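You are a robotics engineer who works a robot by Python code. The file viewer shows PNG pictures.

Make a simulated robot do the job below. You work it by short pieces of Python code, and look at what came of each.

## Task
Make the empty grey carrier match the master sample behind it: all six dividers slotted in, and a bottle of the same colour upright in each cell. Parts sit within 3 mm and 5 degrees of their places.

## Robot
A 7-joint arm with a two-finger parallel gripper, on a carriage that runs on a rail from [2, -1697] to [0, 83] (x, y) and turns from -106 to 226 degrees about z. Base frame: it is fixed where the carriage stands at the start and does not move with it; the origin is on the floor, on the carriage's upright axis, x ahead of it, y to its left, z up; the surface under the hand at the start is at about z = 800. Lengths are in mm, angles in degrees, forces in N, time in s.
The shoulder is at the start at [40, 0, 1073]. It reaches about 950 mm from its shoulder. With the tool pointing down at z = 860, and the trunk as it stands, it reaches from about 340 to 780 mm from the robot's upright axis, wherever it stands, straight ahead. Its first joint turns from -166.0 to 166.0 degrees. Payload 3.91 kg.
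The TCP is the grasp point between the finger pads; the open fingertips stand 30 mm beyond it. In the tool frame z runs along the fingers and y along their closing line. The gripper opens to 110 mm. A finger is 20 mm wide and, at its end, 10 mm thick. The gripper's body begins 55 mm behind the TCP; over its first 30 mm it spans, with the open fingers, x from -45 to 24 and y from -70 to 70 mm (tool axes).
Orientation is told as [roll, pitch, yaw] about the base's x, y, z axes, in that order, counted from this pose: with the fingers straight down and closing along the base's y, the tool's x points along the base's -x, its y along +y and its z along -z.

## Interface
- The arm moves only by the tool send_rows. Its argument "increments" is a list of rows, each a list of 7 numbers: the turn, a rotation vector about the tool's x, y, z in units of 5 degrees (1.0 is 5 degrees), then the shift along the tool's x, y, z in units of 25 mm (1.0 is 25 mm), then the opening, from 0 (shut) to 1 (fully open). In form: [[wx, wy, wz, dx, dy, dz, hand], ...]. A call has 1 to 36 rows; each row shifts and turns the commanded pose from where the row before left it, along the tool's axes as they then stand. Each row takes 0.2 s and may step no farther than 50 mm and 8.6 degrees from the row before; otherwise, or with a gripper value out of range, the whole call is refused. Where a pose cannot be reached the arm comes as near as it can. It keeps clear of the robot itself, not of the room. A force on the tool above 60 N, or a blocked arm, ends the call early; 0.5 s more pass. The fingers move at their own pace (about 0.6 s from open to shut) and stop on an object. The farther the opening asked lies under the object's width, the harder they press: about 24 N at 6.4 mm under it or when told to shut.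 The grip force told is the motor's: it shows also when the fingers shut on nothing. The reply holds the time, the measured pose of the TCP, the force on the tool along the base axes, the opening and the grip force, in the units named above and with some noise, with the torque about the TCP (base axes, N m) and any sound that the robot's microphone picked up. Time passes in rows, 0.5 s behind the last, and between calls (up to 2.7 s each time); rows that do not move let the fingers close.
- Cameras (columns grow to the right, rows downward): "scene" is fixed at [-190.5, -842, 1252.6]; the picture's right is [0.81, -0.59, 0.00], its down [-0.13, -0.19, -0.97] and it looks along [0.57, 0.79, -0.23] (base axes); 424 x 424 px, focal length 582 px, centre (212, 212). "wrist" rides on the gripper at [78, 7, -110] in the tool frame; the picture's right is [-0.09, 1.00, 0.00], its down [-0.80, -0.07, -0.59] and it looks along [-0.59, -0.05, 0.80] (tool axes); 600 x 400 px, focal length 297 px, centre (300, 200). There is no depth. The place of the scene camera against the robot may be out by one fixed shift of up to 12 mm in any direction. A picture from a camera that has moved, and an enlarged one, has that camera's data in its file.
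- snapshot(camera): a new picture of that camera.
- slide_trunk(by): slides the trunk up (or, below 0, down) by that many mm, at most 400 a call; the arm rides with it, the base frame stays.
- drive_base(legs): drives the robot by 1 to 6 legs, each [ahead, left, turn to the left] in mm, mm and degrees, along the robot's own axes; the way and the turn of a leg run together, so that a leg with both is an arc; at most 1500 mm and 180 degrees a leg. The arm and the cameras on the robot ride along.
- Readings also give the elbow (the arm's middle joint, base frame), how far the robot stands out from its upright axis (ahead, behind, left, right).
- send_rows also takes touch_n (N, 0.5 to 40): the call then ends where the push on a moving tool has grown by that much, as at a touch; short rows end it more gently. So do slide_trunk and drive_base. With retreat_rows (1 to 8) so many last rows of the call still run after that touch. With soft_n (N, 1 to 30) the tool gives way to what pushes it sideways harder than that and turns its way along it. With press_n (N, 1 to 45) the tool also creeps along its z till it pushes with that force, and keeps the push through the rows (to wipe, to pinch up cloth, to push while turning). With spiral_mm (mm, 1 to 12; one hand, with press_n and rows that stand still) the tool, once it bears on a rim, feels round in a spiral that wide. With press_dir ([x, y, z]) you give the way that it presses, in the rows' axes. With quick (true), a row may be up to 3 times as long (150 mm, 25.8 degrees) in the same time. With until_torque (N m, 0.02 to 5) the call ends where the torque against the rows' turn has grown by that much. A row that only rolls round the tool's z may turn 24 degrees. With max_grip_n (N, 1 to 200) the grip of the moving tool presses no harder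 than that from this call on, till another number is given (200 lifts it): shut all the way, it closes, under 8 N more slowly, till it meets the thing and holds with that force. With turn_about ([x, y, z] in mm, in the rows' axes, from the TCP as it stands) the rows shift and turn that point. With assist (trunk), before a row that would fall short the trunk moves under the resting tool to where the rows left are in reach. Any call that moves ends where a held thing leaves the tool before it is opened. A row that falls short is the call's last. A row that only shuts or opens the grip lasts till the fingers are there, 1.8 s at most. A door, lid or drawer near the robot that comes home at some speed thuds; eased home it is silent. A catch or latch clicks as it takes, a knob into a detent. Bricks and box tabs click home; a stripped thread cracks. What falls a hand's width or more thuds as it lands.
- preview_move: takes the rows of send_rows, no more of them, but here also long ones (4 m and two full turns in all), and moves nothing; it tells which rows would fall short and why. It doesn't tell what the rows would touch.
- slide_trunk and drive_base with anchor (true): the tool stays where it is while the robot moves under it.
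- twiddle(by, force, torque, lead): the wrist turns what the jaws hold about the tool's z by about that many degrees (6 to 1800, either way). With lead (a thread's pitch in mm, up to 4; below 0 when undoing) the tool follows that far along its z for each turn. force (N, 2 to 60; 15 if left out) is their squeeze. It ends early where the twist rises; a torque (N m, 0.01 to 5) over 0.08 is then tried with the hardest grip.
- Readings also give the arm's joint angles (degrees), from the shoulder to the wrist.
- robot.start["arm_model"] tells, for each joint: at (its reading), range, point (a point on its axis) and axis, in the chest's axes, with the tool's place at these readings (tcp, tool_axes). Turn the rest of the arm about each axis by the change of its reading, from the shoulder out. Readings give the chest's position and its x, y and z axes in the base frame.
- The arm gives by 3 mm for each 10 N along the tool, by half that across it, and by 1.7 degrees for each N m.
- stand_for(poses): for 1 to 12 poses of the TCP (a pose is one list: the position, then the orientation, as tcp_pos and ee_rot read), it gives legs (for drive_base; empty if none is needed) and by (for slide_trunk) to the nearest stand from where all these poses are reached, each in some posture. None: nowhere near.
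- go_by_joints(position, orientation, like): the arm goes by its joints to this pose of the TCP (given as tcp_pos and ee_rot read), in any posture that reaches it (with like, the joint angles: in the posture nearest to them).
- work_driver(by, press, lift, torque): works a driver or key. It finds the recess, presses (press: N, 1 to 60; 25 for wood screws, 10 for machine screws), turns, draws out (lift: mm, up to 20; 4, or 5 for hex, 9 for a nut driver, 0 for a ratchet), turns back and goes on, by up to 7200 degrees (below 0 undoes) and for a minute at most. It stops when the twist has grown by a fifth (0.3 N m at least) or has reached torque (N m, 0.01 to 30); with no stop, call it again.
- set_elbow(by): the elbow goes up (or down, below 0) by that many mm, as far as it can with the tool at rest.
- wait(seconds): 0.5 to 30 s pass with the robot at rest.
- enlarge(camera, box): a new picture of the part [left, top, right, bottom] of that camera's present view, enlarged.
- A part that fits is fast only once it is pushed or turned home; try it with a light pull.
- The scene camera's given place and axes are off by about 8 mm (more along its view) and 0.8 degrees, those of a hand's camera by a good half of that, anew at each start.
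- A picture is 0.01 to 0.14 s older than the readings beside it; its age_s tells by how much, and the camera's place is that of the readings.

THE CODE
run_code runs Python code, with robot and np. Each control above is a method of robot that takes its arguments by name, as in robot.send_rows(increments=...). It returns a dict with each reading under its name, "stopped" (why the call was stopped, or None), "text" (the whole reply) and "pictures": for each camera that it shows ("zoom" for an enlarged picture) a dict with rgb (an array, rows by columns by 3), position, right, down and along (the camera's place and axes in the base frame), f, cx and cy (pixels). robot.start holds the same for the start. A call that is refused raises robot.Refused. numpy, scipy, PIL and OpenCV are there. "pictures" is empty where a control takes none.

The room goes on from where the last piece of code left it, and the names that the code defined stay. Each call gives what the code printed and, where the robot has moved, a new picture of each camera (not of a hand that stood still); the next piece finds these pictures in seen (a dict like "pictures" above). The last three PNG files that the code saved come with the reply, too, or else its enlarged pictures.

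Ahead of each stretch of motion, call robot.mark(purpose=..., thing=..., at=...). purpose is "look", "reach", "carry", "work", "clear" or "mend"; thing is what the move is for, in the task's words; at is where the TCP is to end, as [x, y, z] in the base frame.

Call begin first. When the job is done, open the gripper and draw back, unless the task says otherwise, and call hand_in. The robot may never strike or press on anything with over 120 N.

Request:
begin()

```text
The code runs in /workdir/runs/start0.
t: 0.0
tcp_pos: [399.1, -230.3, 1137.7]
ee_rot: [0.0, -0.1, 0.0]
wrist_force: [-0.8, 0.6, -0.1]
wrist_torque: [0.04, -0.01, 0.04]
width: 110.0
grasp_force: 0.0
joint angles: [27.0, 6.2, -6.0, 106.3, 0.7, 67.5, -33.3]
elbow: [109.1, -39.9, 1449.0]
trunk travel left (down, up): [-518.0, 72.0]
robot x, y, heading: [-0.2, 2.0, 0.2]
stands out: [453.0, 209.0, 293.0, 1907.0]
chest position: [-0.6, -0.0, 1072.7]
chest axes: [[1.0, 0.0, 0.0], [0.0, 1.0, 0.0], [0.0, 0.0, 1.0]]
at 0 s; pictures: scene, wrist
```

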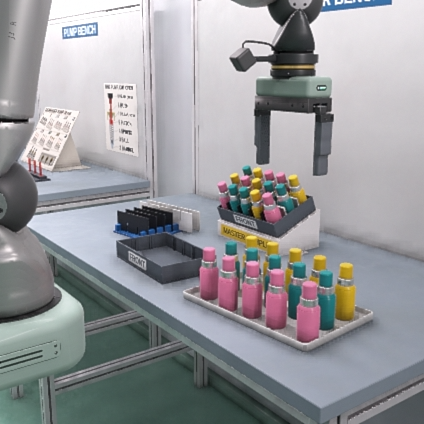

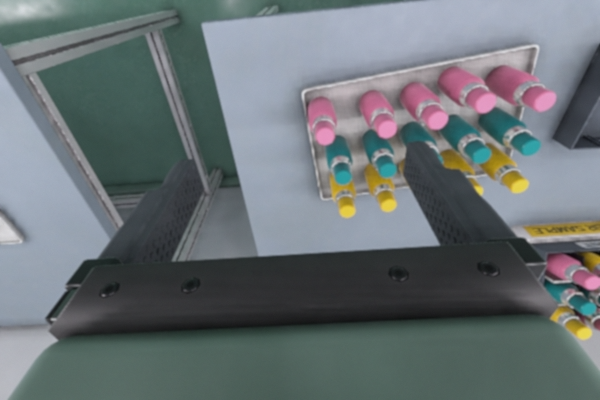

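```python
import json
from PIL import Image
print({k:(v if k not in('pictures',) else None) for k,v in robot.start.items()})
for k,p in robot.start['pictures'].items():
    print(k,{a:b for a,b in p.items() if a!='rgb'})
def save(p,name,s=1):
    im=Image.fromarray(np.asarray(p['rgb']).astype('uint8'))
    if s!=1: im=im.resize((int(im.width*s),int(im.height*s)),Image.LANCZOS)
    im.save(name)
z=robot.enlarge(camera='scene',box=[100,180,220,300]); print(z['text']); z1=z['pictures']['zoom']; print(z1['rgb'].shape); save(z1,'a.png',2)
z=robot.enlarge(camera='scene',box=[210,150,330,270]); z2=z['pictures']['zoom']; save(z2,'b.png',2)
z=robot.enlarge(camera='scene',box=[175,190,385,400]); z3=z['pictures']['zoom']; save(z3,'c.png',2)
print({a:b for a,b in z1.items() if a!='rgb'})
```

```text
{'stopped': None, 'text': 't: 0.0\ntcp_pos: [399.1, -230.3, 1137.7]\nee_rot: [0.0, -0.1, 0.0]\nwrist_force: [-0.8, 0.6, -0.1]\nwrist_torque: [0.04, -0.01, 0.04]\nwidth: 110.0\ngrasp_force: 0.0\njoint angles: [27.0, 6.2, -6.0, 106.3, 0.7, 67.5, -33.3]\nelbow: [109.1, -39.9, 1449.0]\ntrunk travel left (down, up): [-518.0, 72.0]\nrobot x, y, heading: [-0.2, 2.0, 0.2]\nstands out: [453.0, 209.0, 293.0, 1907.0]\nchest position: [-0.6, -0.0, 1072.7]\nchest axes: [[1.0, 0.0, 0.0], [0.0, 1.0, 0.0], [0.0, 0.0, 1.0]]', 't': 0.0, 'tcp_pos': [399.1, -230.3, 1137.7], 'ee_rot': [0.0, -0.1, 0.0], 'wrist_force': [-0.8, 0.6, -0.1], 'wrist_torque': [0.04, -0.01, 0.04], 'width': 110.0, 'grasp_force': 0.0, 'joint angles': [27.0, 6.2, -6.0, 106.3, 0.7, 67.5, -33.3], 'elbow': [109.1, -39.9, 1449.0], 'trunk travel left (down, up)': [-518.0, 72.0], 'robot x, y, heading': [-0.2, 2.0, 0.2], 'stands out': [453.0, 209.0, 293.0, 1907.0], 'chest position': [-0.6, -0.0, 1072.7], 'chest axes': [[1.0, 0.0, 0.0], [0.0,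 1.0, 0.0], [0.0, 0.0, 1.0]], 'pictures': None, 'arm_model': {'at': [27.05, 6.23, -6.03, 106.34, 0.71, 67.47, -33.32], 'range': [[-164.0, 164.0], [-84.0, 118.0], [-147.0, 147.0], [2.0, 147.0], [-164.0, 164.0], [-115.0, 115.0], [-172.0, 172.0]], 'point': [[40.0, 0.0, -160.0], [40.0, 0.0, 0.0], [51.0, -5.6, 113.3], [108.2, -39.3, 373.7], [209.5, -105.3, 364.4], [398.4, -229.5, 270.6], [398.4, -229.5, 200.6]], 'axis': [[0.0, 0.0, -1.0], [0.4548, 0.8906, 0.0], [0.0966, -0.0493, 0.9941], [0.5453, 0.8382, -0.0114], [0.7719, -0.5073, -0.3832], [0.5493, 0.8356, 0.0001], [0.0001, 0.0, -1.0]], 'slides': [False, False, False, False, False, False, False], 'tcp': [398.4, -229.5, 65.6], 'tool_axes': [[-1.0, 0.0, -0.0001], [0.0, 1.0, 0.0], [0.0001, 0.0, -1.0]]}}
scene {'position': array([-190.5, -842. , 1252.6]), 'right': array([ 0.8106, -0.5856,  0.    ]), 'down': array([-0.1349, -0.1867, -0.9731]), 'along': array([ 0.5698,  0.7888, -0.2304]), 'f': 582.5, 'cx': 212.0, 'cy': 212.0, 'age_s': 0.12}
wrist {'position': array([ 321.2, -223.5, 1249.6]), 'right': array([ 8.850e-02,  9.961e-01, -8.000e-04]), 'down': array([ 0.8014, -0.0708,  0.594 ]), 'along': array([ 0.5916, -0.0532, -0.8045]), 'f': 296.6, 'cx': 300.0, 'cy': 200.0, 'age_s': 0.027}
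3.53 times; it has an f, cx and cy of its own
(424, 424, 3)
{'position': array([-190.5, -842. , 1252.6]), 'right': array([ 0.8106, -0.5856,  0.    ]), 'down': array([-0.1349, -0.1867, -0.9731]), 'along': array([ 0.5698,  0.7888, -0.2304]), 'f': 2058.0, 'cx': 395.7, 'cy': 113.1, 'age_s': 0.12}
at 0 s; pictures: a.png, b.png, c.png
```

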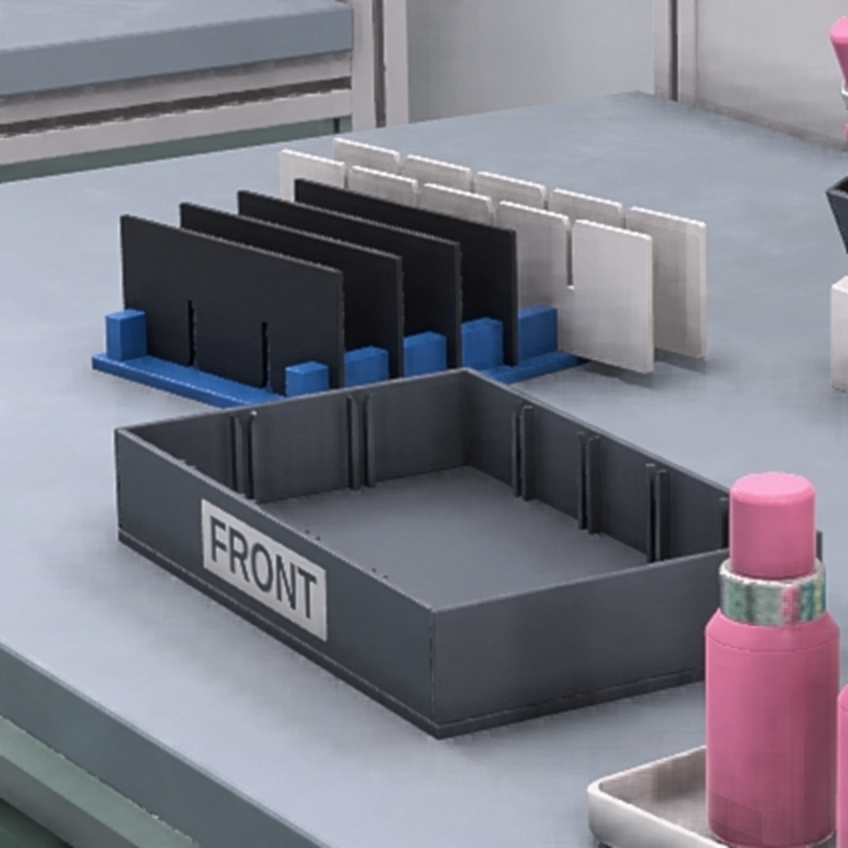

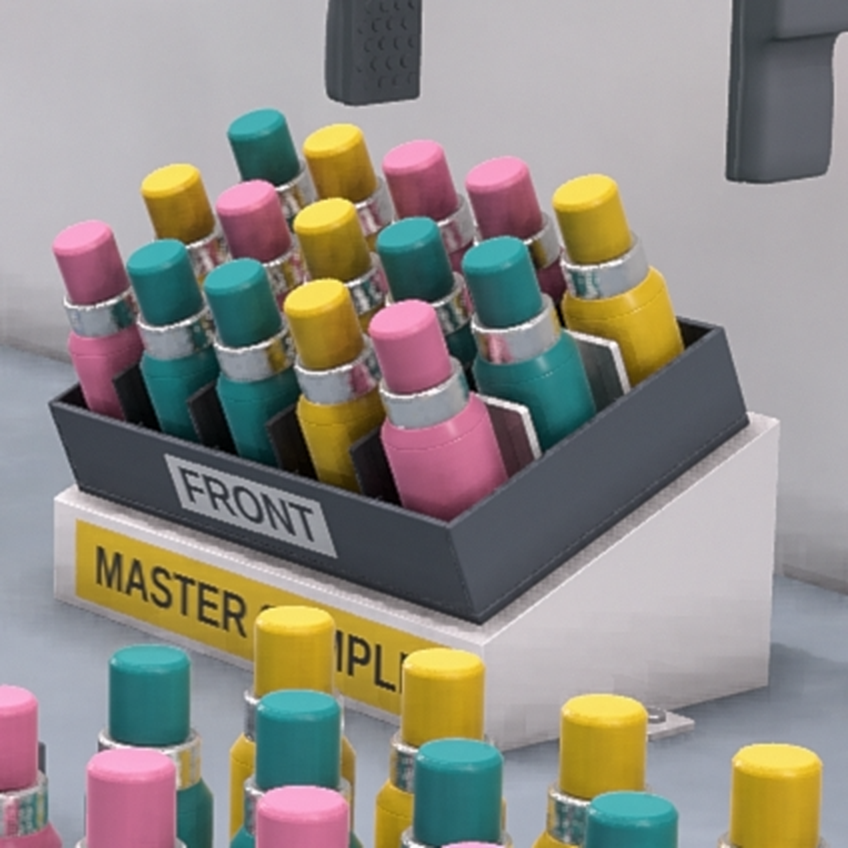

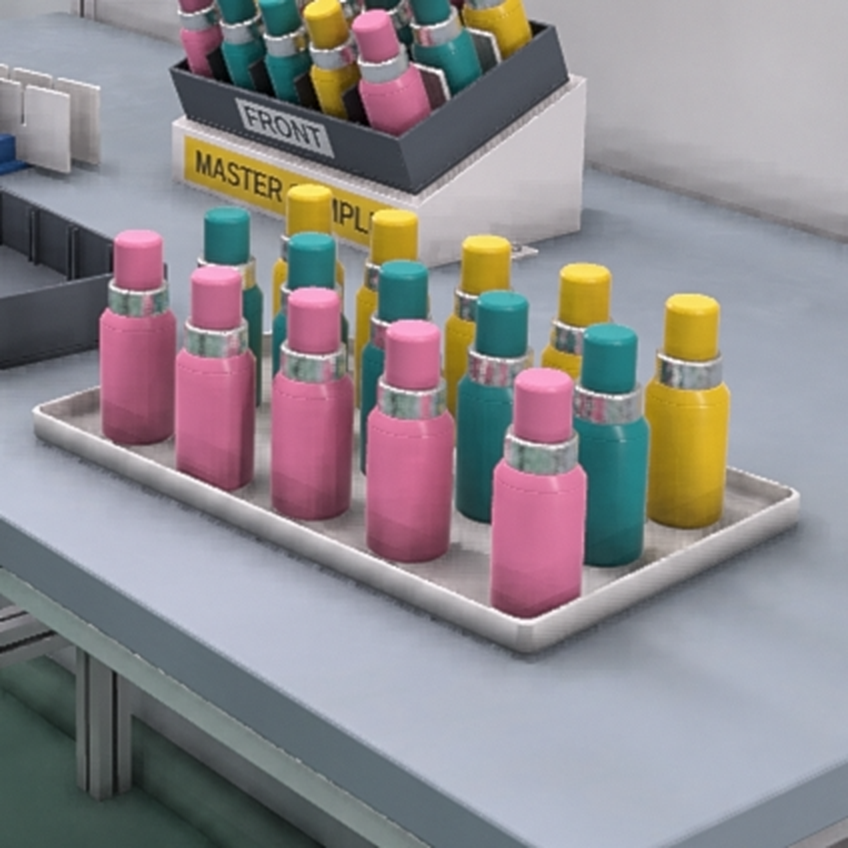

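```python
import cv2
from scipy.spatial.transform import Rotation as Rot
from scipy.optimize import least_squares
np.set_printoptions(precision=2,suppress=True,linewidth=150)
def ray(p,u,v):
    d=np.array(p['along'])+np.array(p['right'])*(u-p['cx'])/p['f']+np.array(p['down'])*(v-p['cy'])/p['f']
    return np.array(p['position'],float),d/np.linalg.norm(d)
def onz(p,u,v,z):
    o,d=ray(p,u,v); return o+d*(z-o[2])/d[2]
def proj(p,X):
    X=np.asarray(X,float)-np.array(p['position']); w=X@np.array(p['along'])
    return np.stack([p['cx']+p['f']*(X@np.array(p['right']))/w,p['cy']+p['f']*(X@np.array(p['down']))/w],-1)
def zoom(cam,box):
    return robot.enlarge(camera=cam,box=box)['pictures']['zoom']
for n,(u,v,zz) in dict(cFL=(118,541,800),cFR=(438,738,800),tFL=(116,429,850),tFR=(434,611,850),tBL=(468,369,850)).items():
    print(n,onz(z1,u/2,v/2,zz))
for n,(u,v,zz) in dict(tr1=(34,425,805),tr2=(525,650,800),tr3=(800,515,805)).items():
    print(n,onz(z3,u/2,v/2,zz))
za=zoom('scene',[110,192,180,262]); save(za,'a.png',2.3)
zb=zoom('scene',[140,190,210,260]); save(zb,'b.png',2.3)
zc=zoom('scene',[140,220,210,290]); save(zc,'c.png',2.3)
```

```text
cFL [443.3  450.25 800.  ]
cFR [432.15 208.83 800.  ]
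tFL [431.66 424.6  850.  ]
tFR [419.34 188.   850.  ]
tBL [573.72 420.44 850.  ]
tr1 [428.2  116.01 805.  ]
tr2 [ 462.16 -205.31  800.  ]
tr3 [ 656.4  -189.44  805.  ]
at 0 s; pictures: a.png, b.png, c.png
```

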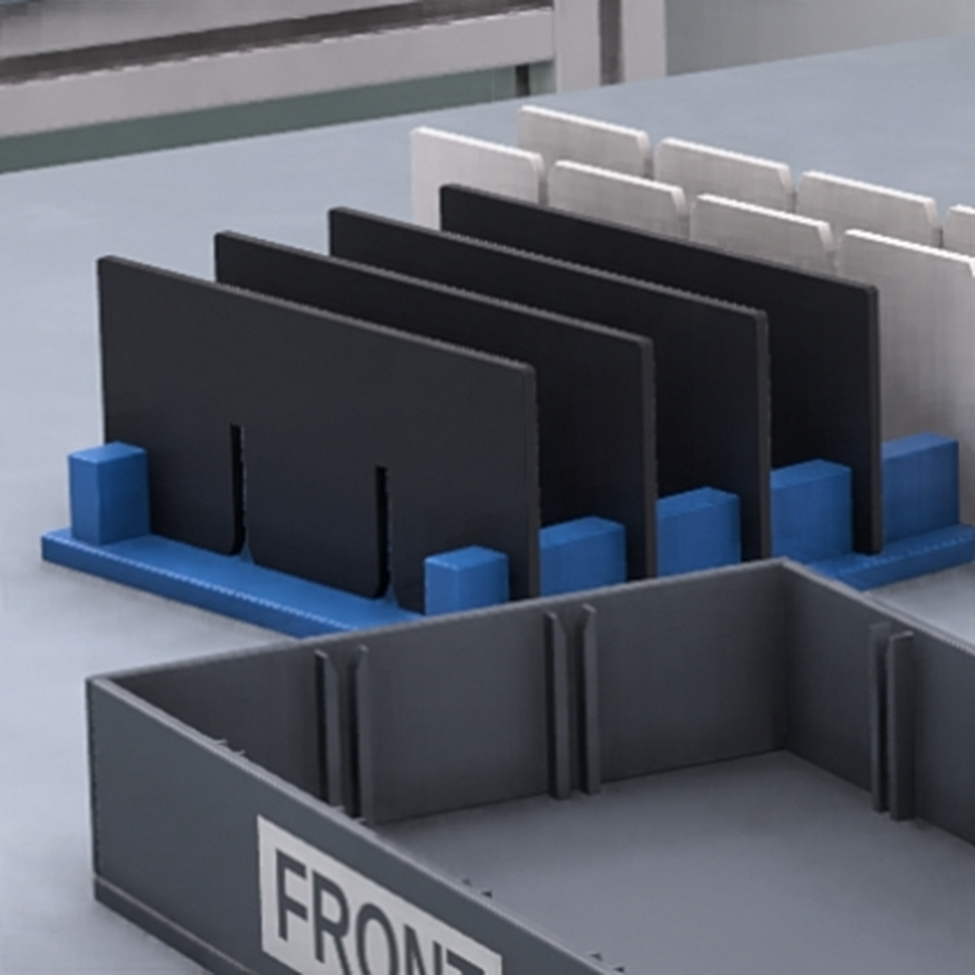

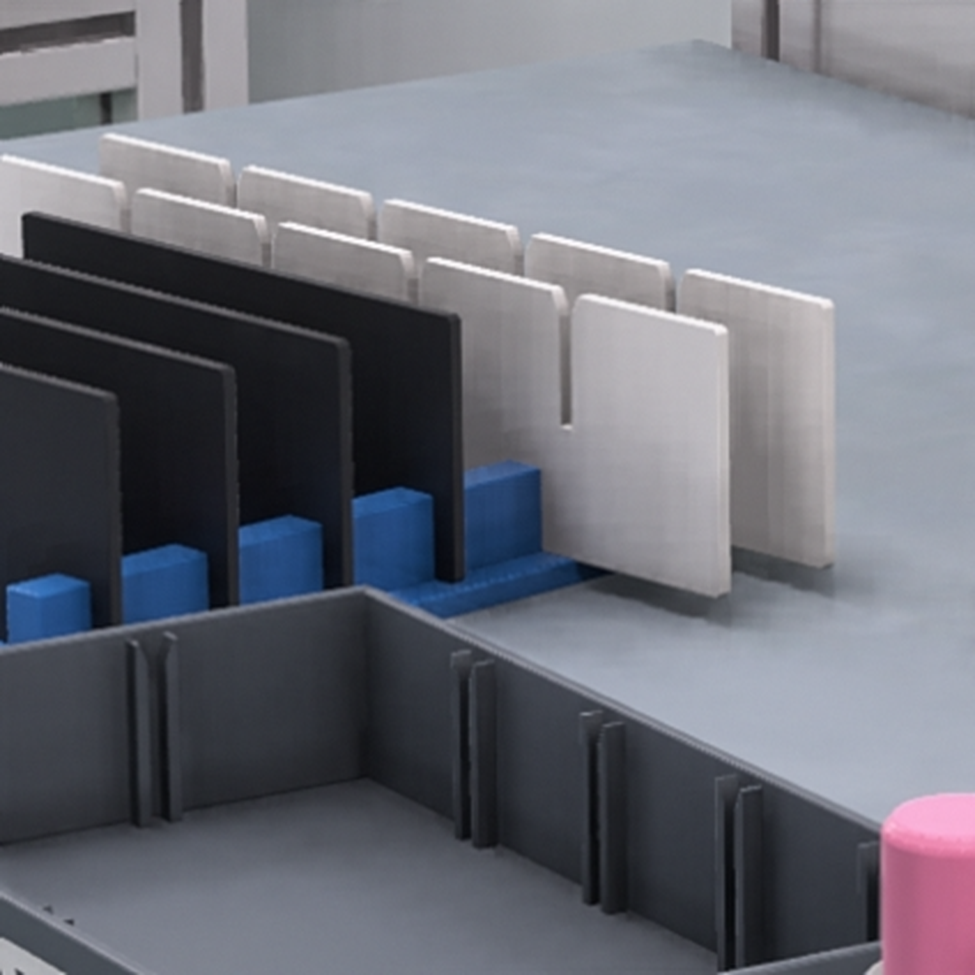

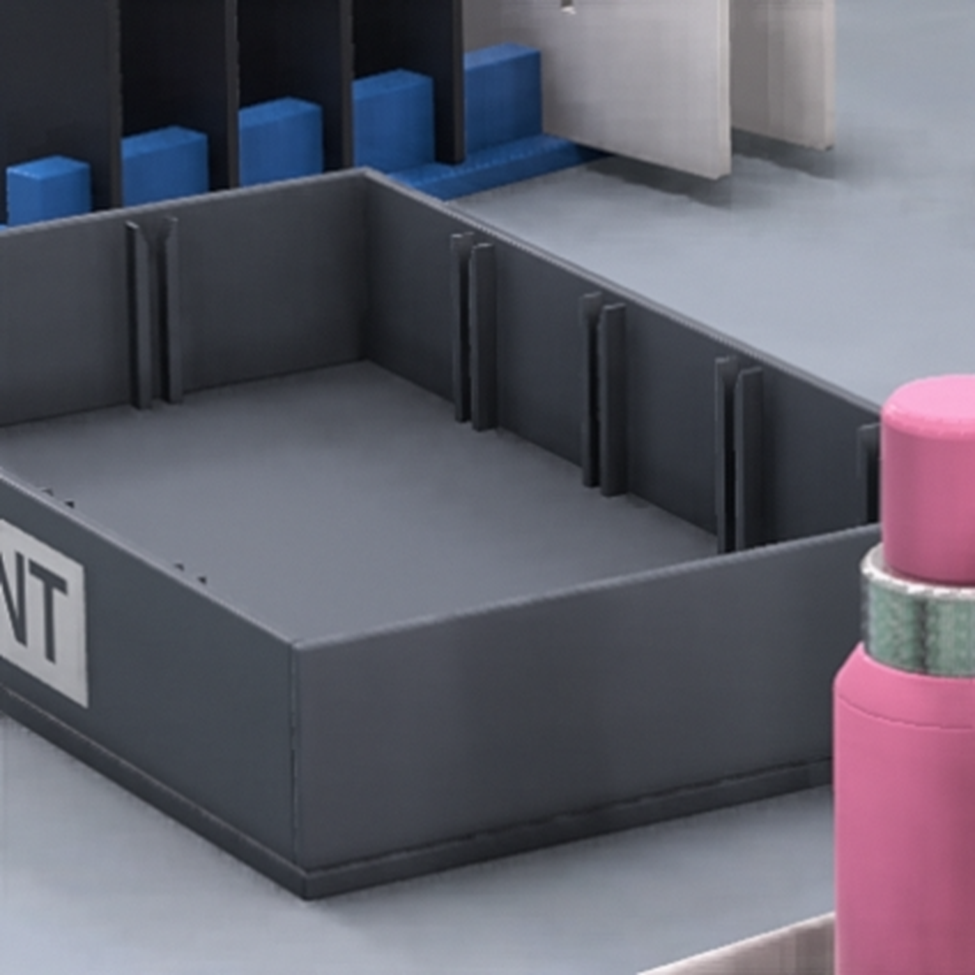

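```python
def tri(obs):
    A=np.zeros((3,3));b=np.zeros(3)
    for p,u,v in obs:
        o,d=ray(p,u,v);M=np.eye(3)-np.outer(d,d);A+=M;b+=M@o
    X=np.linalg.solve(A,b)
    return X,[np.round(proj(p,X)-[u,v],1) for p,u,v in obs]
s=2.3
for n,(p,u,v,zz) in dict(rackFL=(za,42,560,800),w1R=(zb,725,597,806),w2R=(zb,830,567,806),b4R=(zb,455,580,806)).items():
    X=onz(p,u/s,v/s,zz);print(n,X)
X=onz(zb,725/s,597/s,806)
for h in (55,60,65,70): print(h,proj(zb,X+[0,0,h])*s)
for n,(p,u,v) in dict(w1L=(za,415,129),w2L=(za,522,107),w1R=(zb,722,327),w2R=(zb,828,301),b1L=(za,103,258),b1R=(za,530,366),b2L=(za,220,233),b2R=(za,647,339),b3L=(za,335,209),b3R=(za,762,312),b4L=(za,445,186),b4R=(za,873,288)).items():
    print(n,onz(p,u/s,v/s,871))
w0=robot.start['pictures']['wrist']
wa=zoom('wrist',[290,20,600,227]);print(wa['rgb'].shape); save(wa,'a.png',2)
wb=zoom('wrist',[450,200,600,350]); save(wb,'b.png',2)
save(robot.snapshot(camera='wrist')['pictures']['wrist'],'c.png',2)
```

```text
rackFL [541.76 668.94 800.  ]
w1R [714.06 508.75 806.  ]
w2R [745.26 515.57 806.  ]
b4R [675.78 552.94 806.  ]
55 [722.54 339.88]
60 [722.34 316.26]
65 [722.15 292.6 ]
70 [721.96 268.92]
w1L [656.87 711.27 871.  ]
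w2L [687.62 717.68 871.  ]
w1R [696.75 483.18 871.  ]
w2R [727.1  489.46 871.  ]
b1L [543.59 638.58 871.  ]
b1R [568.85 506.23 871.  ]
b2L [573.91 644.96 871.  ]
b2R [598.68 512.03 871.  ]
b3L [604.24 650.92 871.  ]
b3R [629.01 518.24 871.  ]
b4L [634.02 656.81 871.  ]
b4R [658.13 522.85 871.  ]
(400, 600, 3)
at 0 s; pictures: a.png, b.png, c.png
```

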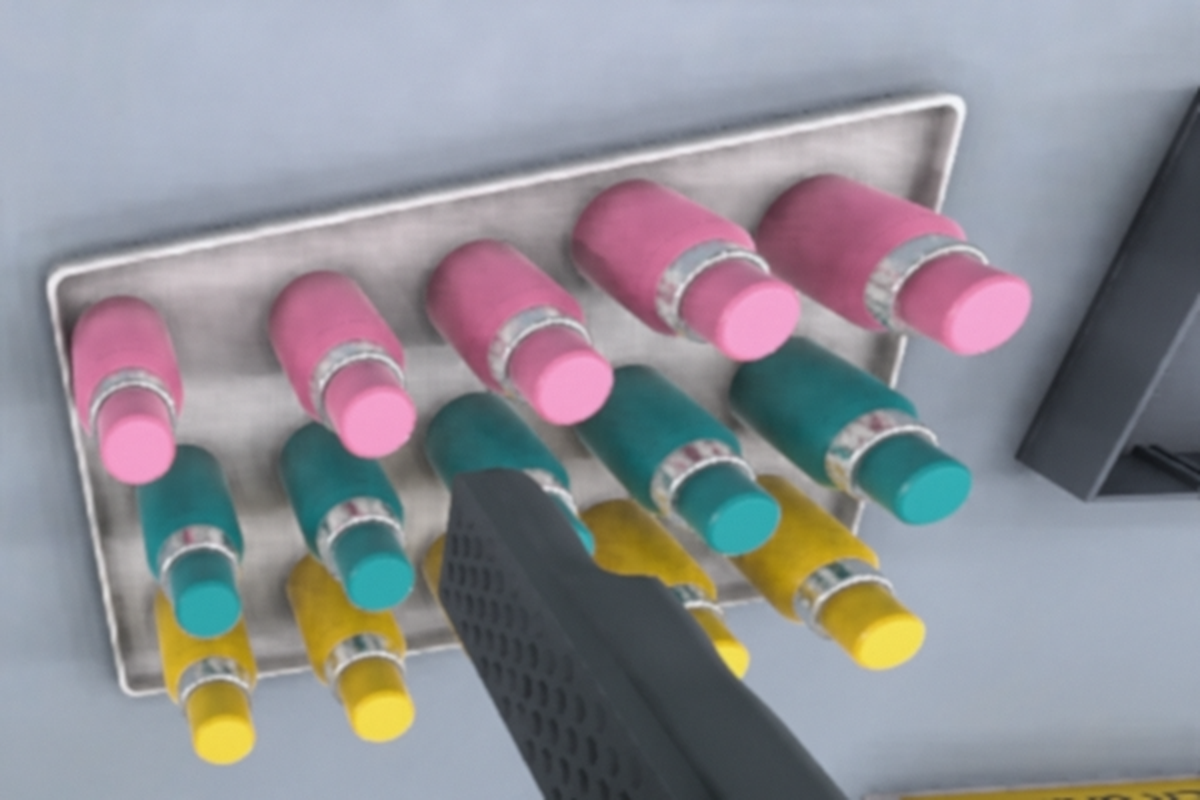

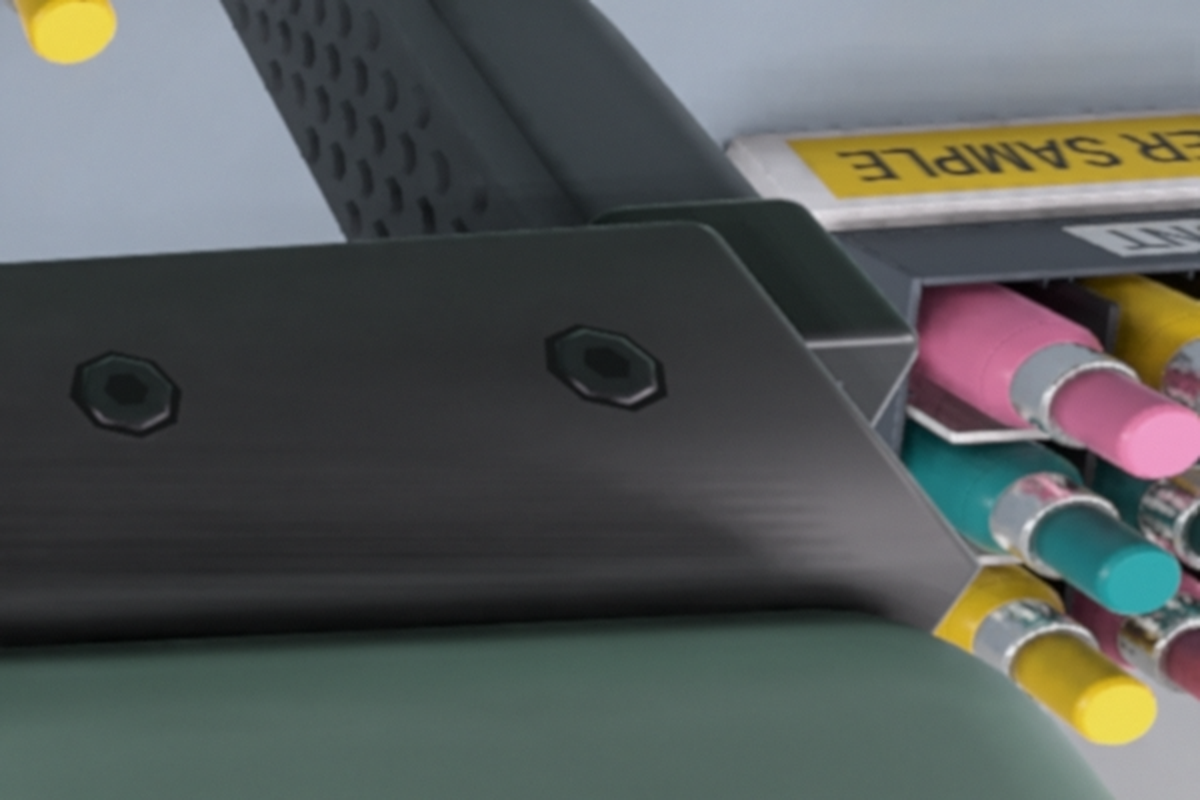

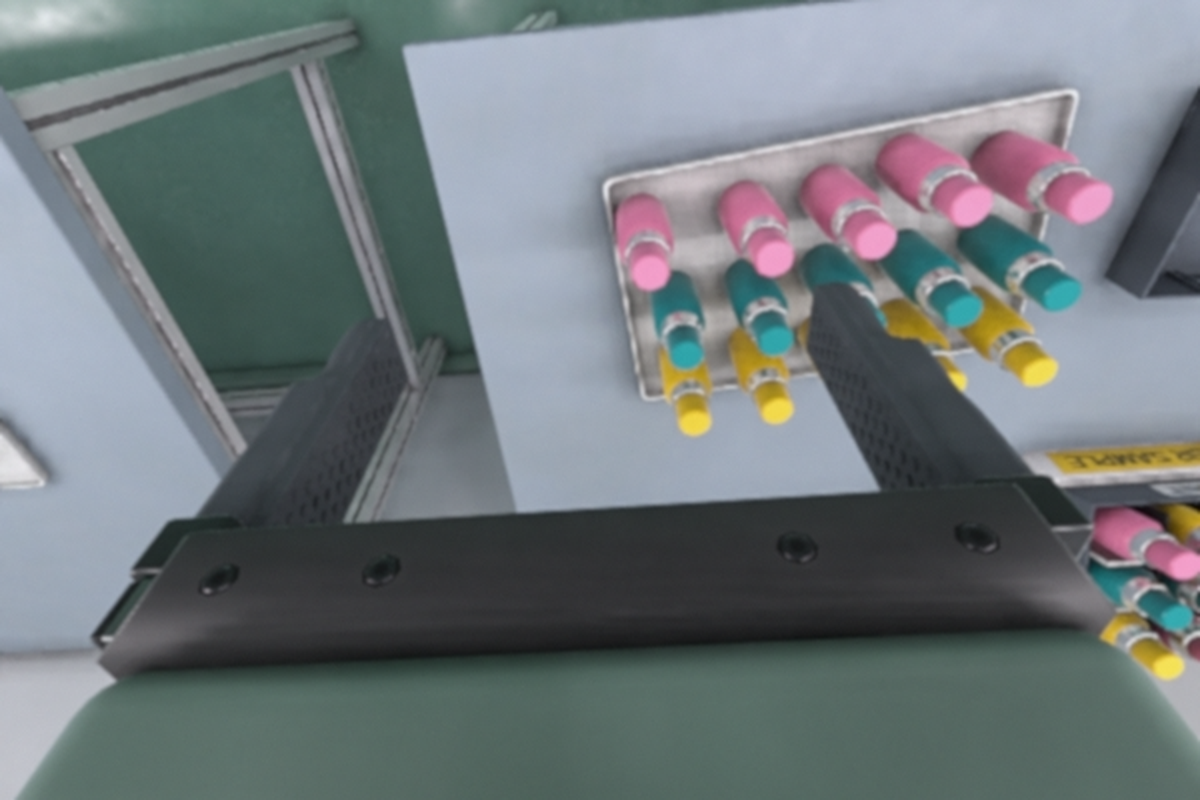

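```python
for n,(u,v,zz) in dict(trFR=(52,268,812),trFL=(962,95,812),trBR=(122,695,812),cFRb=(1016,457,800),cBRt=(1088,499,850)).items():
    print(n,onz(wa,u/2,v/2,zz))
caps_w=dict(p1=(137,452),p2=(378,424),p3=(574,387),p4=(758,322),p5=(985,315),t1=(209,607),t2=(381,582),t4=(743,522),t5=(933,492),y1=(224,738),y2=(383,714),y5=(891,639))
caps_s=dict(p1=(545,376),p2=(412,328),p3=(314,295),p4=(216,273),p5=(138,236),t1=(611,331),t2=(503,299),t3=(404,267),t4=(312,239),t5=(227,214),y1=(692,301),y2=(585,270),y3=(486,242),y4=(394,215),y5=(309,190))
for k in caps_w:
    X,r=tri([(wa,caps_w[k][0]/2,caps_w[k][1]/2),(z3,caps_s[k][0]/2,caps_s[k][1]/2)]);print(k,X,r)
print(tri([(wa,1016/2,457/2),(zc,305/2.3,897/2.3)]))
print(tri([(wa,52/2,268/2),(z3,527/2,622/2)]))
print(tri([(wa,962/2,95/2),(z3,34/2,410/2)]))
print(tri([(wa,122/2,695/2),(z3,798/2,492/2)]))
zg=zoom('scene',[240,85,345,190]); 
im=cv2.resize(zg['rgb'],None,fx=2,fy=2,interpolation=cv2.INTER_CUBIC)
T=np.array([399.1,-230.3,1137.7])
for dy in (-65,-55,55,65):
  for dx in (-10,10):
    u=proj(zg,T+[dx,dy,-30])*2; cv2.circle(im,tuple(np.round(u).astype(int)),3,(255,0,0),-1)
Image.fromarray(im).save('a.png')
```

```text
trFR [ 446.4 -230.7  812. ]
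trFL [416.41  84.02 812.  ]
trBR [ 646.04 -213.95  812.  ]
cFRb [563.28 168.13 800.  ]
cBRt [556.89 159.33 850.  ]
p1 [ 470.71 -205.7   919.7 ] [array([ 2.5, -3.9]), array([ 3.3, -0.9])]
p2 [ 466.88 -131.69  920.04] [array([ 4.4, -5.7]), array([ 4.6, -0.6])]
p3 [460.11 -74.43 920.38] [array([ 5.5, -5.9]), array([ 4.7, -0.1])]
p4 [444.65 -24.1  919.87] [array([ 8.3, -7.4]), array([5.6, 0.6])]
p5 [447.85  40.9  920.35] [array([11.4, -8.2]), array([6.1, 1.3])]
t1 [ 529.58 -184.56  920.72] [array([ 1.2, -1.9]), array([ 1.6, -0.5])]
t2 [ 523.54 -127.05  920.93] [array([ 2.6, -3.5]), array([ 3. , -0.7])]
t4 [509.37 -13.57 922.68] [array([ 5.6, -5.1]), array([ 4.4, -0.1])]
t5 [503.98  44.61 921.66] [array([ 8.1, -6. ]), array([5.1, 0.5])]
y1 [ 585.87 -179.49  921.86] [array([ 0.9, -1.6]), array([ 1.3, -0.6])]
y2 [ 578.35 -122.75  923.03] [array([ 1.5, -2.3]), array([ 1.9, -0.7])]
y5 [557.76  46.97 925.21] [array([ 5.8, -4.7]), array([ 4.2, -0.1])]
(array([511.27, 211.36, 786.71]), [array([ 71.4, -71.2]), array([177. , -11.3])])
(array([ 440.24, -229.4 ,  828.82]), [array([ 1.3, -2.1]), array([ 2. , -0.3])])
(array([409.14,  76.84, 828.25]), [array([ 9., -7.]), array([5.2, 1.5])])
(array([ 627.37, -212.89,  833.18]), [array([ 1.5, -2.7]), array([ 2.8, -1.3])])
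at 0 s; pictures: a.png
```

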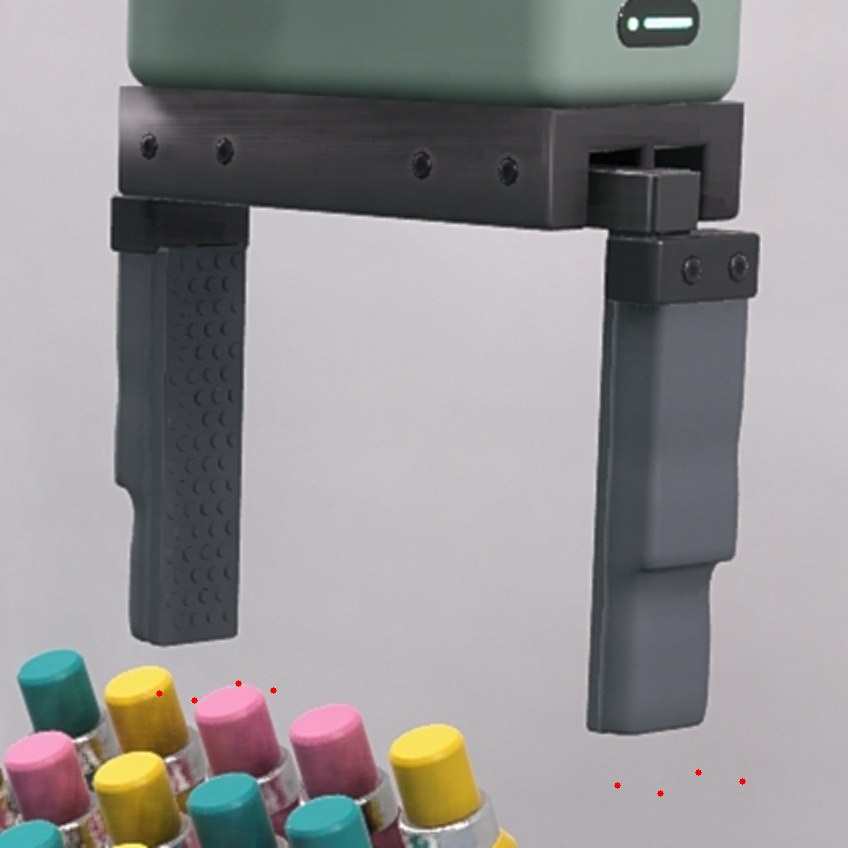

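```python
for i in range(4):
    r=robot.snapshot(camera='wrist'); p=r['pictures']['wrist']; print(r.keys() if i==0 else '',r['text'][:200],p['position'],p['right'].tolist(),p['along'].tolist())
for x,y in [(640,540),(660,550),(680,560),(700,570)]:
    for yaw in (101,-79):
        try:
            r=robot.stand_for(poses=[[x,y,875,0,0,yaw],[x,y,950,0,0,yaw],[490,290,875,0,0,yaw-14],[470,-200,930,0,0,0]]); print(x,y,yaw,r['text'] if isinstance(r,dict) else r)
        except Exception as e: print(e)
fL=zoom('wrist',[130,140,230,207]); save(fL,'a.png',2)
fR=zoom('wrist',[380,125,480,192]); save(fR,'b.png',2)
print({a:b for a,b in fL.items() if a!='rgb'})
```

```text
dict_keys(['stopped', 'text', 'taken', 'pictures']) taken [ 321.2 -223.5 1249.6] [0.0885, 0.9961, -0.0008] [0.5916, -0.0532, -0.8045]
 taken [ 321.2 -223.5 1249.6] [0.0885, 0.9961, -0.0008] [0.5916, -0.0532, -0.8045]
 taken [ 321.2 -223.5 1249.6] [0.0885, 0.9961, -0.0008] [0.5916, -0.0532, -0.8045]
 taken [ 321.2 -223.5 1249.6] [0.0885, 0.9961, -0.0008] [0.5916, -0.0532, -0.8045]
640 540 101 legs: None
by: None
640 540 -79 legs: None
by: None
660 550 101 legs: None
by: None
660 550 -79 legs: None
by: None
680 560 101 legs: None
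by: None
680 560 -79 legs: None
by: None
700 570 101 legs: None
by: None
700 570 -79 legs: None
by: None
{'position': array([ 321.2, -223.5, 1249.6]), 'right': array([ 0.09,  1.  , -0.  ]), 'down': array([ 0.8 , -0.07,  0.59]), 'along': array([ 0.59, -0.05, -0.8 ]), 'f': 1770.9, 'cx': 1016.4, 'cy': 358.2, 'age_s': 0.027}
at 0 s; pictures: scene, wrist, a.png, b.png
```

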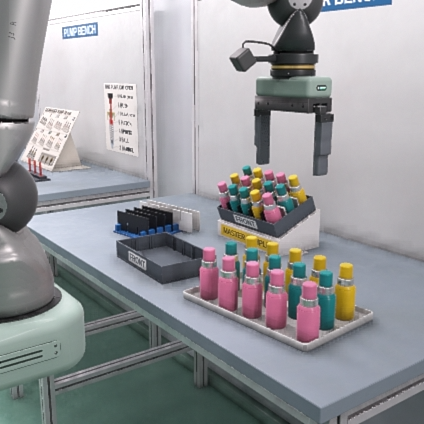

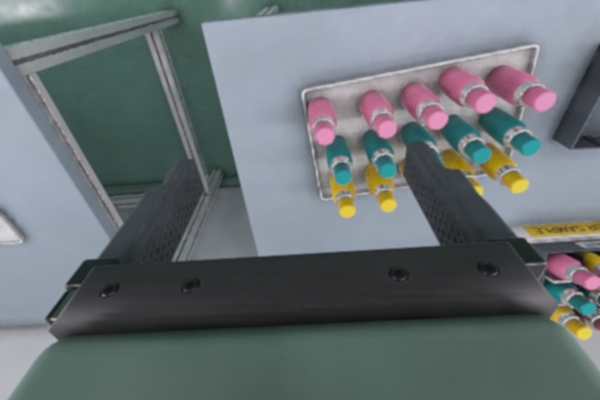

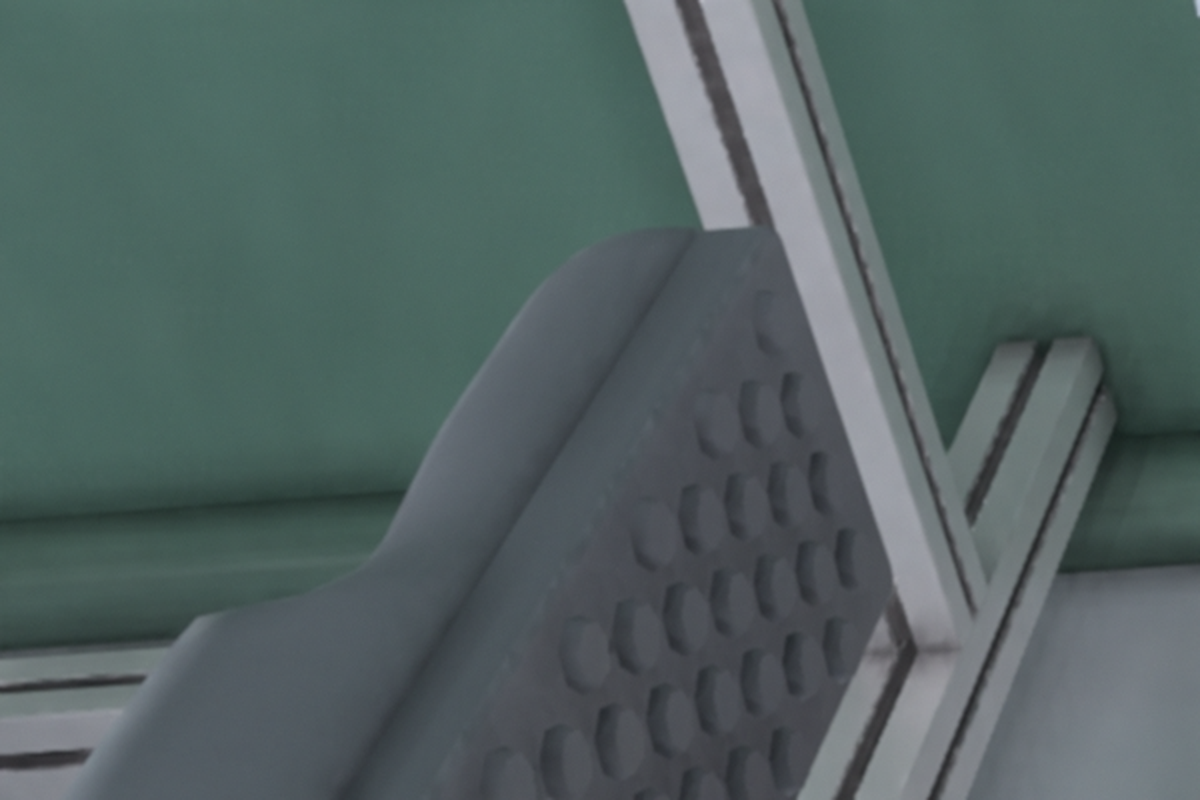

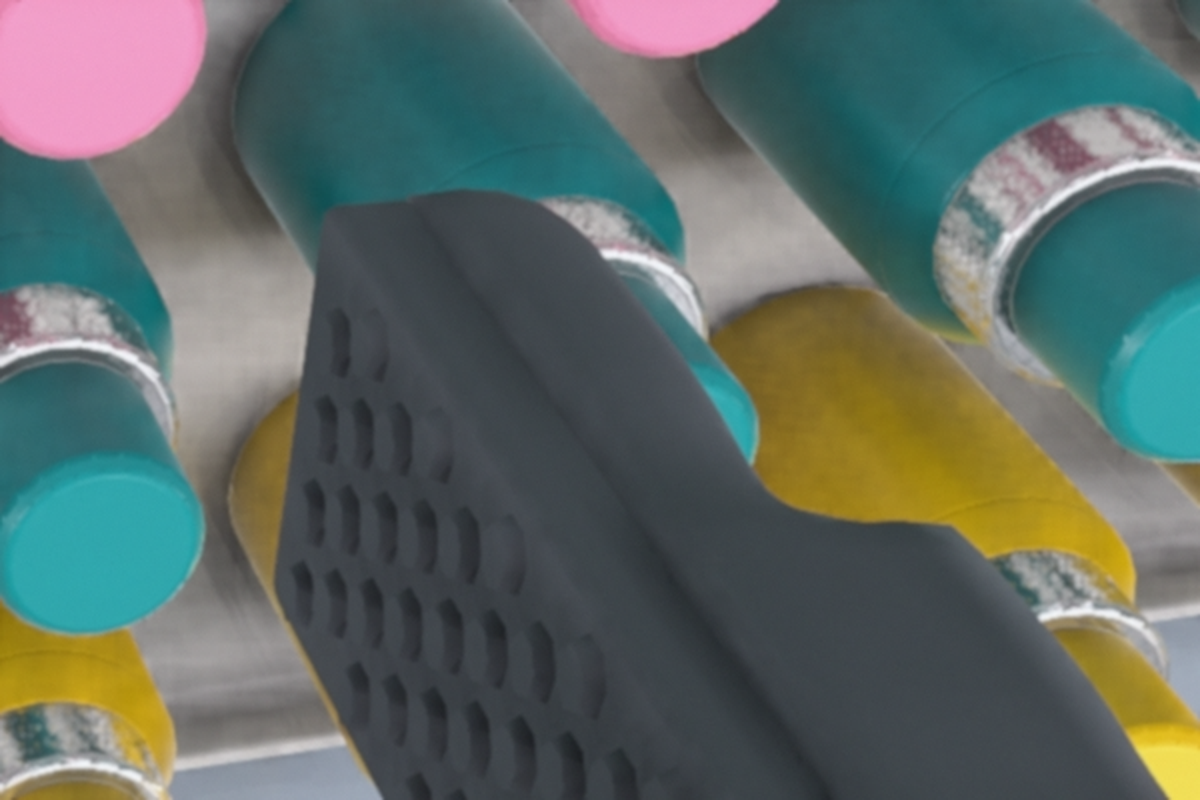

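```python
for x,y in [(600,480),(620,500),(640,520),(660,540),(680,560)]:
    for yaw in (101,):
        r=robot.stand_for(poses=[[x,y,875,0,0,yaw]]); print(x,y,yaw,r['text'].replace('\n',' '))
R0=np.diag([-1.,1,-1])
def Rtool(rpy): return Rot.from_euler('xyz',rpy,degrees=True).as_matrix()@R0
def camR(p): return np.stack([p['right'],p['down'],p['along']],1).astype(float)
Rt=Rtool([0,-0.1,0]); print(Rt.T@(w0['position']-T), Rt.T@camR(w0))
# finger corners
for p,pts in ((fL,[(775,228),(905,640)]),(fR,[(328,208),(275,590)])):
    for dy in (-55,55):
        for dx in (10,-10):
            print(dy,dx,proj(p,T+Rt@[dx,dy,30])*2)
```

```text
600 480 101 legs: [[-0.1, 87.6, 0.0]] by: 0.0
620 500 101 legs: [[-0.1, 87.6, 0.0], [0.0, 0.0, 30.0]] by: 0.0
640 520 101 legs: None by: None
660 540 101 legs: None by: None
680 560 101 legs: None by: None
[  77.7     6.8  -112.04] [[-0.09 -0.8  -0.59]
 [ 1.   -0.07 -0.05]
 [ 0.   -0.59  0.81]]
-55 10 [787.55 144.3 ]
-55 -10 [911.28 519.57]
55 10 [3295.91  -59.45]
55 -10 [3243.09  343.94]
-55 10 [-2197.45   323.5 ]
-55 -10 [-2073.72   698.77]
55 10 [310.91 119.75]
55 -10 [258.09 523.14]
at 0 s; pictures: scene, wrist
```

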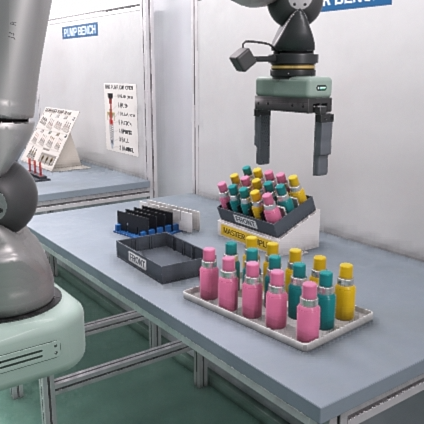

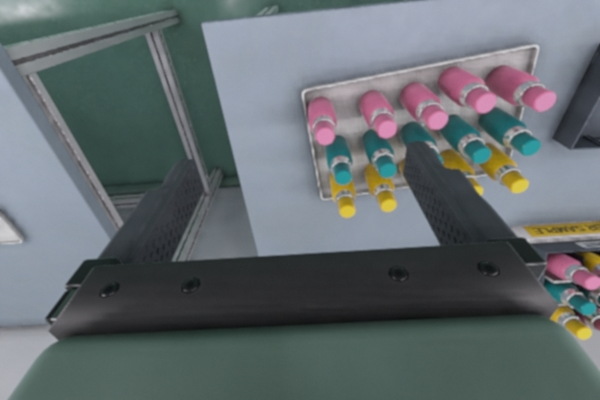

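```python
CM_p=Rt.T@(w0['position']-T); CM_R=Rt.T@camR(w0)
u_,_,vt_=np.linalg.svd(CM_R); CM_R=u_@vt_
sc0=robot.start['pictures']['scene']
def nrm(p,u,v): return np.array([(u-p['cx'])/p['f'],(v-p['cy'])/p['f']])
def pn(o,R,X):
    Y=(np.asarray(X,float)-o)@R; return Y[...,:2]/Y[...,2:3]
def wcam(x,Tp,Tr): # x: mount correction
    return Tp+Tr@(CM_p+x[:3]), Tr@CM_R@Rot.from_rotvec(np.radians(x[3:6])).as_matrix()
def scam(x):
    return sc0['position']+x[:3], camR(sc0)@Rot.from_rotvec(np.radians(x[3:6])).as_matrix()
fing_w=[([10,-55,30],nrm(fL,775/2,227/2)),([-10,-55,30],nrm(fL,908/2,630/2)),([10,55,30],nrm(fR,326/2,208/2)),([-10,55,30],nrm(fR,274/2,595/2))]
fing_s=[([-10,55,30],nrm(zg,238/2,636/2)),([10,55,30],nrm(zg,163/2,645/2)),([10,-55,30],nrm(zg,587/2,731/2))]
keys=list(caps_w)
def res(x):
    r=[x[:3]/3,x[3:6]/.35,x[6:9]/9,x[9:12]/.6]
    ow,Rw=wcam(x[:6],T,Rt); os_,Rs=scam(x[6:12])
    for X,m in fing_w: r.append((pn(ow,Rw,T+Rt@X)-m)*160/0.4)
    for X,m in fing_s: r.append((pn(os_,Rs,T+Rt@X)-m)*850/0.6)
    for i,k in enumerate(keys):
        X=np.array([x[14+2*i],x[15+2*i],x[12]])
        r.append((pn(ow,Rw,X)-nrm(wa,caps_w[k][0]/2,caps_w[k][1]/2))*400/0.8)
        r.append((pn(os_,Rs,X)-nrm(z3,caps_s[k][0]/2,caps_s[k][1]/2))*1000/0.8)
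    # table plane: carrier corner (wrist) vs. parallelogram from scene
    def hit(o,R,m,z): d=R@np.r_[m,1]; return o+d*(z-o[2])/d[2]
    zt=x[13]
    FR=hit(os_,Rs,nrm(zc,305/2.3,897/2.3),zt); FL=hit(os_,Rs,nrm(z1,118/2,541/2),zt)
    BR=hit(ow,Rw,nrm(wa,1016/2,457/2),zt)
    e=(FL-FR)/np.linalg.norm(FL-FR)
    r.append([(BR-FR)@e/2,(np.linalg.norm(BR-FR)/np.linalg.norm(FL-FR)-0.607)/0.02,(zt-800)/10])
    return np.concatenate(r)
x0=np.r_[np.zeros(12),920,800,np.concatenate([onz(wa,caps_w[k][0]/2,caps_w[k][1]/2,920)[:2] for k in keys])]
S=least_squares(res,x0);x=S.x;print(x[:14],S.cost);print(np.sqrt(np.diag(np.linalg.inv(S.jac.T@S.jac)))[:14]); print(S.fun[:28])
XW=x[:6].copy();XS=x[6:12].copy();zt=x[13]
def hit(o,R,m,z): d=R@np.r_[m,1]; return o+d*(z-o[2])/d[2]
os_,Rs=scam(XS)
for n,(p,u,v,zz) in dict(w1R=(zb,725,597,zt+6),w2R=(zb,830,567,zt+6),b4R=(zb,455,580,zt+6),FR=(zc,305,897,zt)).items():
    print(n,hit(os_,Rs,nrm(p,u/s,v/s),zz))
for n,(p,u,v) in dict(w1L=(za,415,129),w2L=(za,522,107),w1R=(zb,722,327),w2R=(zb,828,301),b1L=(za,103,258),b1R=(za,530,366)).items():
    print(n,hit(os_,Rs,nrm(p,u/s,v/s),zt+62))
print(x[14:].reshape(-1,2))
```

```text
[  2.6   -0.64   3.58  -0.02   0.2    0.33   6.64   5.58  -2.67  -0.54   0.3    0.3  907.24 801.45] 10.59523967368386
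[0.71 0.82 0.63 0.26 0.25 0.17 5.7  3.95 3.35 0.19 0.25 0.21 1.93 3.45]
[ 0.87 -0.21  1.19 -0.05  0.57  0.93  0.74  0.62 -0.3  -0.91  0.5   0.51  0.5   1.34 -0.22 -2.17 -0.11 -0.56 -0.24  0.91  0.76 -0.18 -0.79  0.29
  0.05 -0.55  0.2   0.06]
w1R [687.25 450.05 807.45]
w2R [716.58 455.53 807.45]
b4R [651.02 492.91 807.45]
FR [420.84 174.03 801.45]
w1L [646.5  667.   863.45]
w2L [675.79 671.89 863.45]
w1R [685.81 447.78 863.45]
w2R [714.75 452.73 863.45]
b1L [538.4  602.02 863.45]
b1R [563.17 474.32 863.45]
[[ 475.17 -205.71]
 [ 472.38 -130.02]
 [ 466.19  -71.18]
 [ 450.67  -20.23]
 [ 454.8    46.46]
 [ 536.17 -183.7 ]
 [ 530.88 -124.66]
 [ 518.97   -6.69]
 [ 513.28   52.18]
 [ 594.77 -178.02]
 [ 588.93 -118.99]
 [ 571.94   58.71]]
at 0 s; pictures: none, as the robot has not moved
```

```python
ow,Rw=wcam(XW,T,Rt)
for u,v in [(405,46),(800,3),(515,510)]:
    print(hit(ow,Rw,nrm(w0,u/2,v/2),801))
for u,v in [(322,420),(100,262),(30,212),(195,194)]:
    print(hit(os_,Rs,nrm(sc0,u,v),801))
AM=robot.start['arm_model']
P_=np.array(AM['point']);A_=np.array(AM['axis']);A_/=np.linalg.norm(A_,axis=1)[:,None];Q0=np.array(AM['at']);RNG=np.array(AM['range'])
def fk(q,all=False):
    Rm=np.eye(3);t=np.zeros(3);pts=[]
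    for i in range(7):
        pts.append(Rm@P_[i]+t)
        Ri=Rot.from_rotvec(A_[i]*np.radians(q[i]-Q0[i])).as_matrix()
        t=t+Rm@(P_[i]-Ri@P_[i]);Rm=Rm@Ri
    out=(Rm@AM['tcp']+t,Rm@np.array(AM['tool_axes']).T)
    return out+(pts,) if all else out
for q4 in (2,5,10,15,20,30,40):
    q=Q0.copy();q[3]=q4;pts=fk(q,True)[2];print(q4,np.linalg.norm(pts[5]-pts[1]))
save(zoom('scene',[0,212,212,424]),'a.png',2)
save(zoom('scene',[0,0,212,212]),'b.png',2)
```

```text
[ 350.97 -351.24  801.  ]
[350.86 -99.13 801.  ]
[ 784.56 -356.46  801.  ]
[ 331.14 -374.41  801.  ]
[380.65 391.21 801.  ]
[419.89 987.34 801.  ]
[1002.42  892.88  801.  ]
2 741.2254745174745
5 742.6112124177032
10 743.7902842936803
15 743.5545264000139
20 741.9043884844633
30 734.3762567402798
40 721.2633108825024
at 0 s; pictures: a.png, b.png
```

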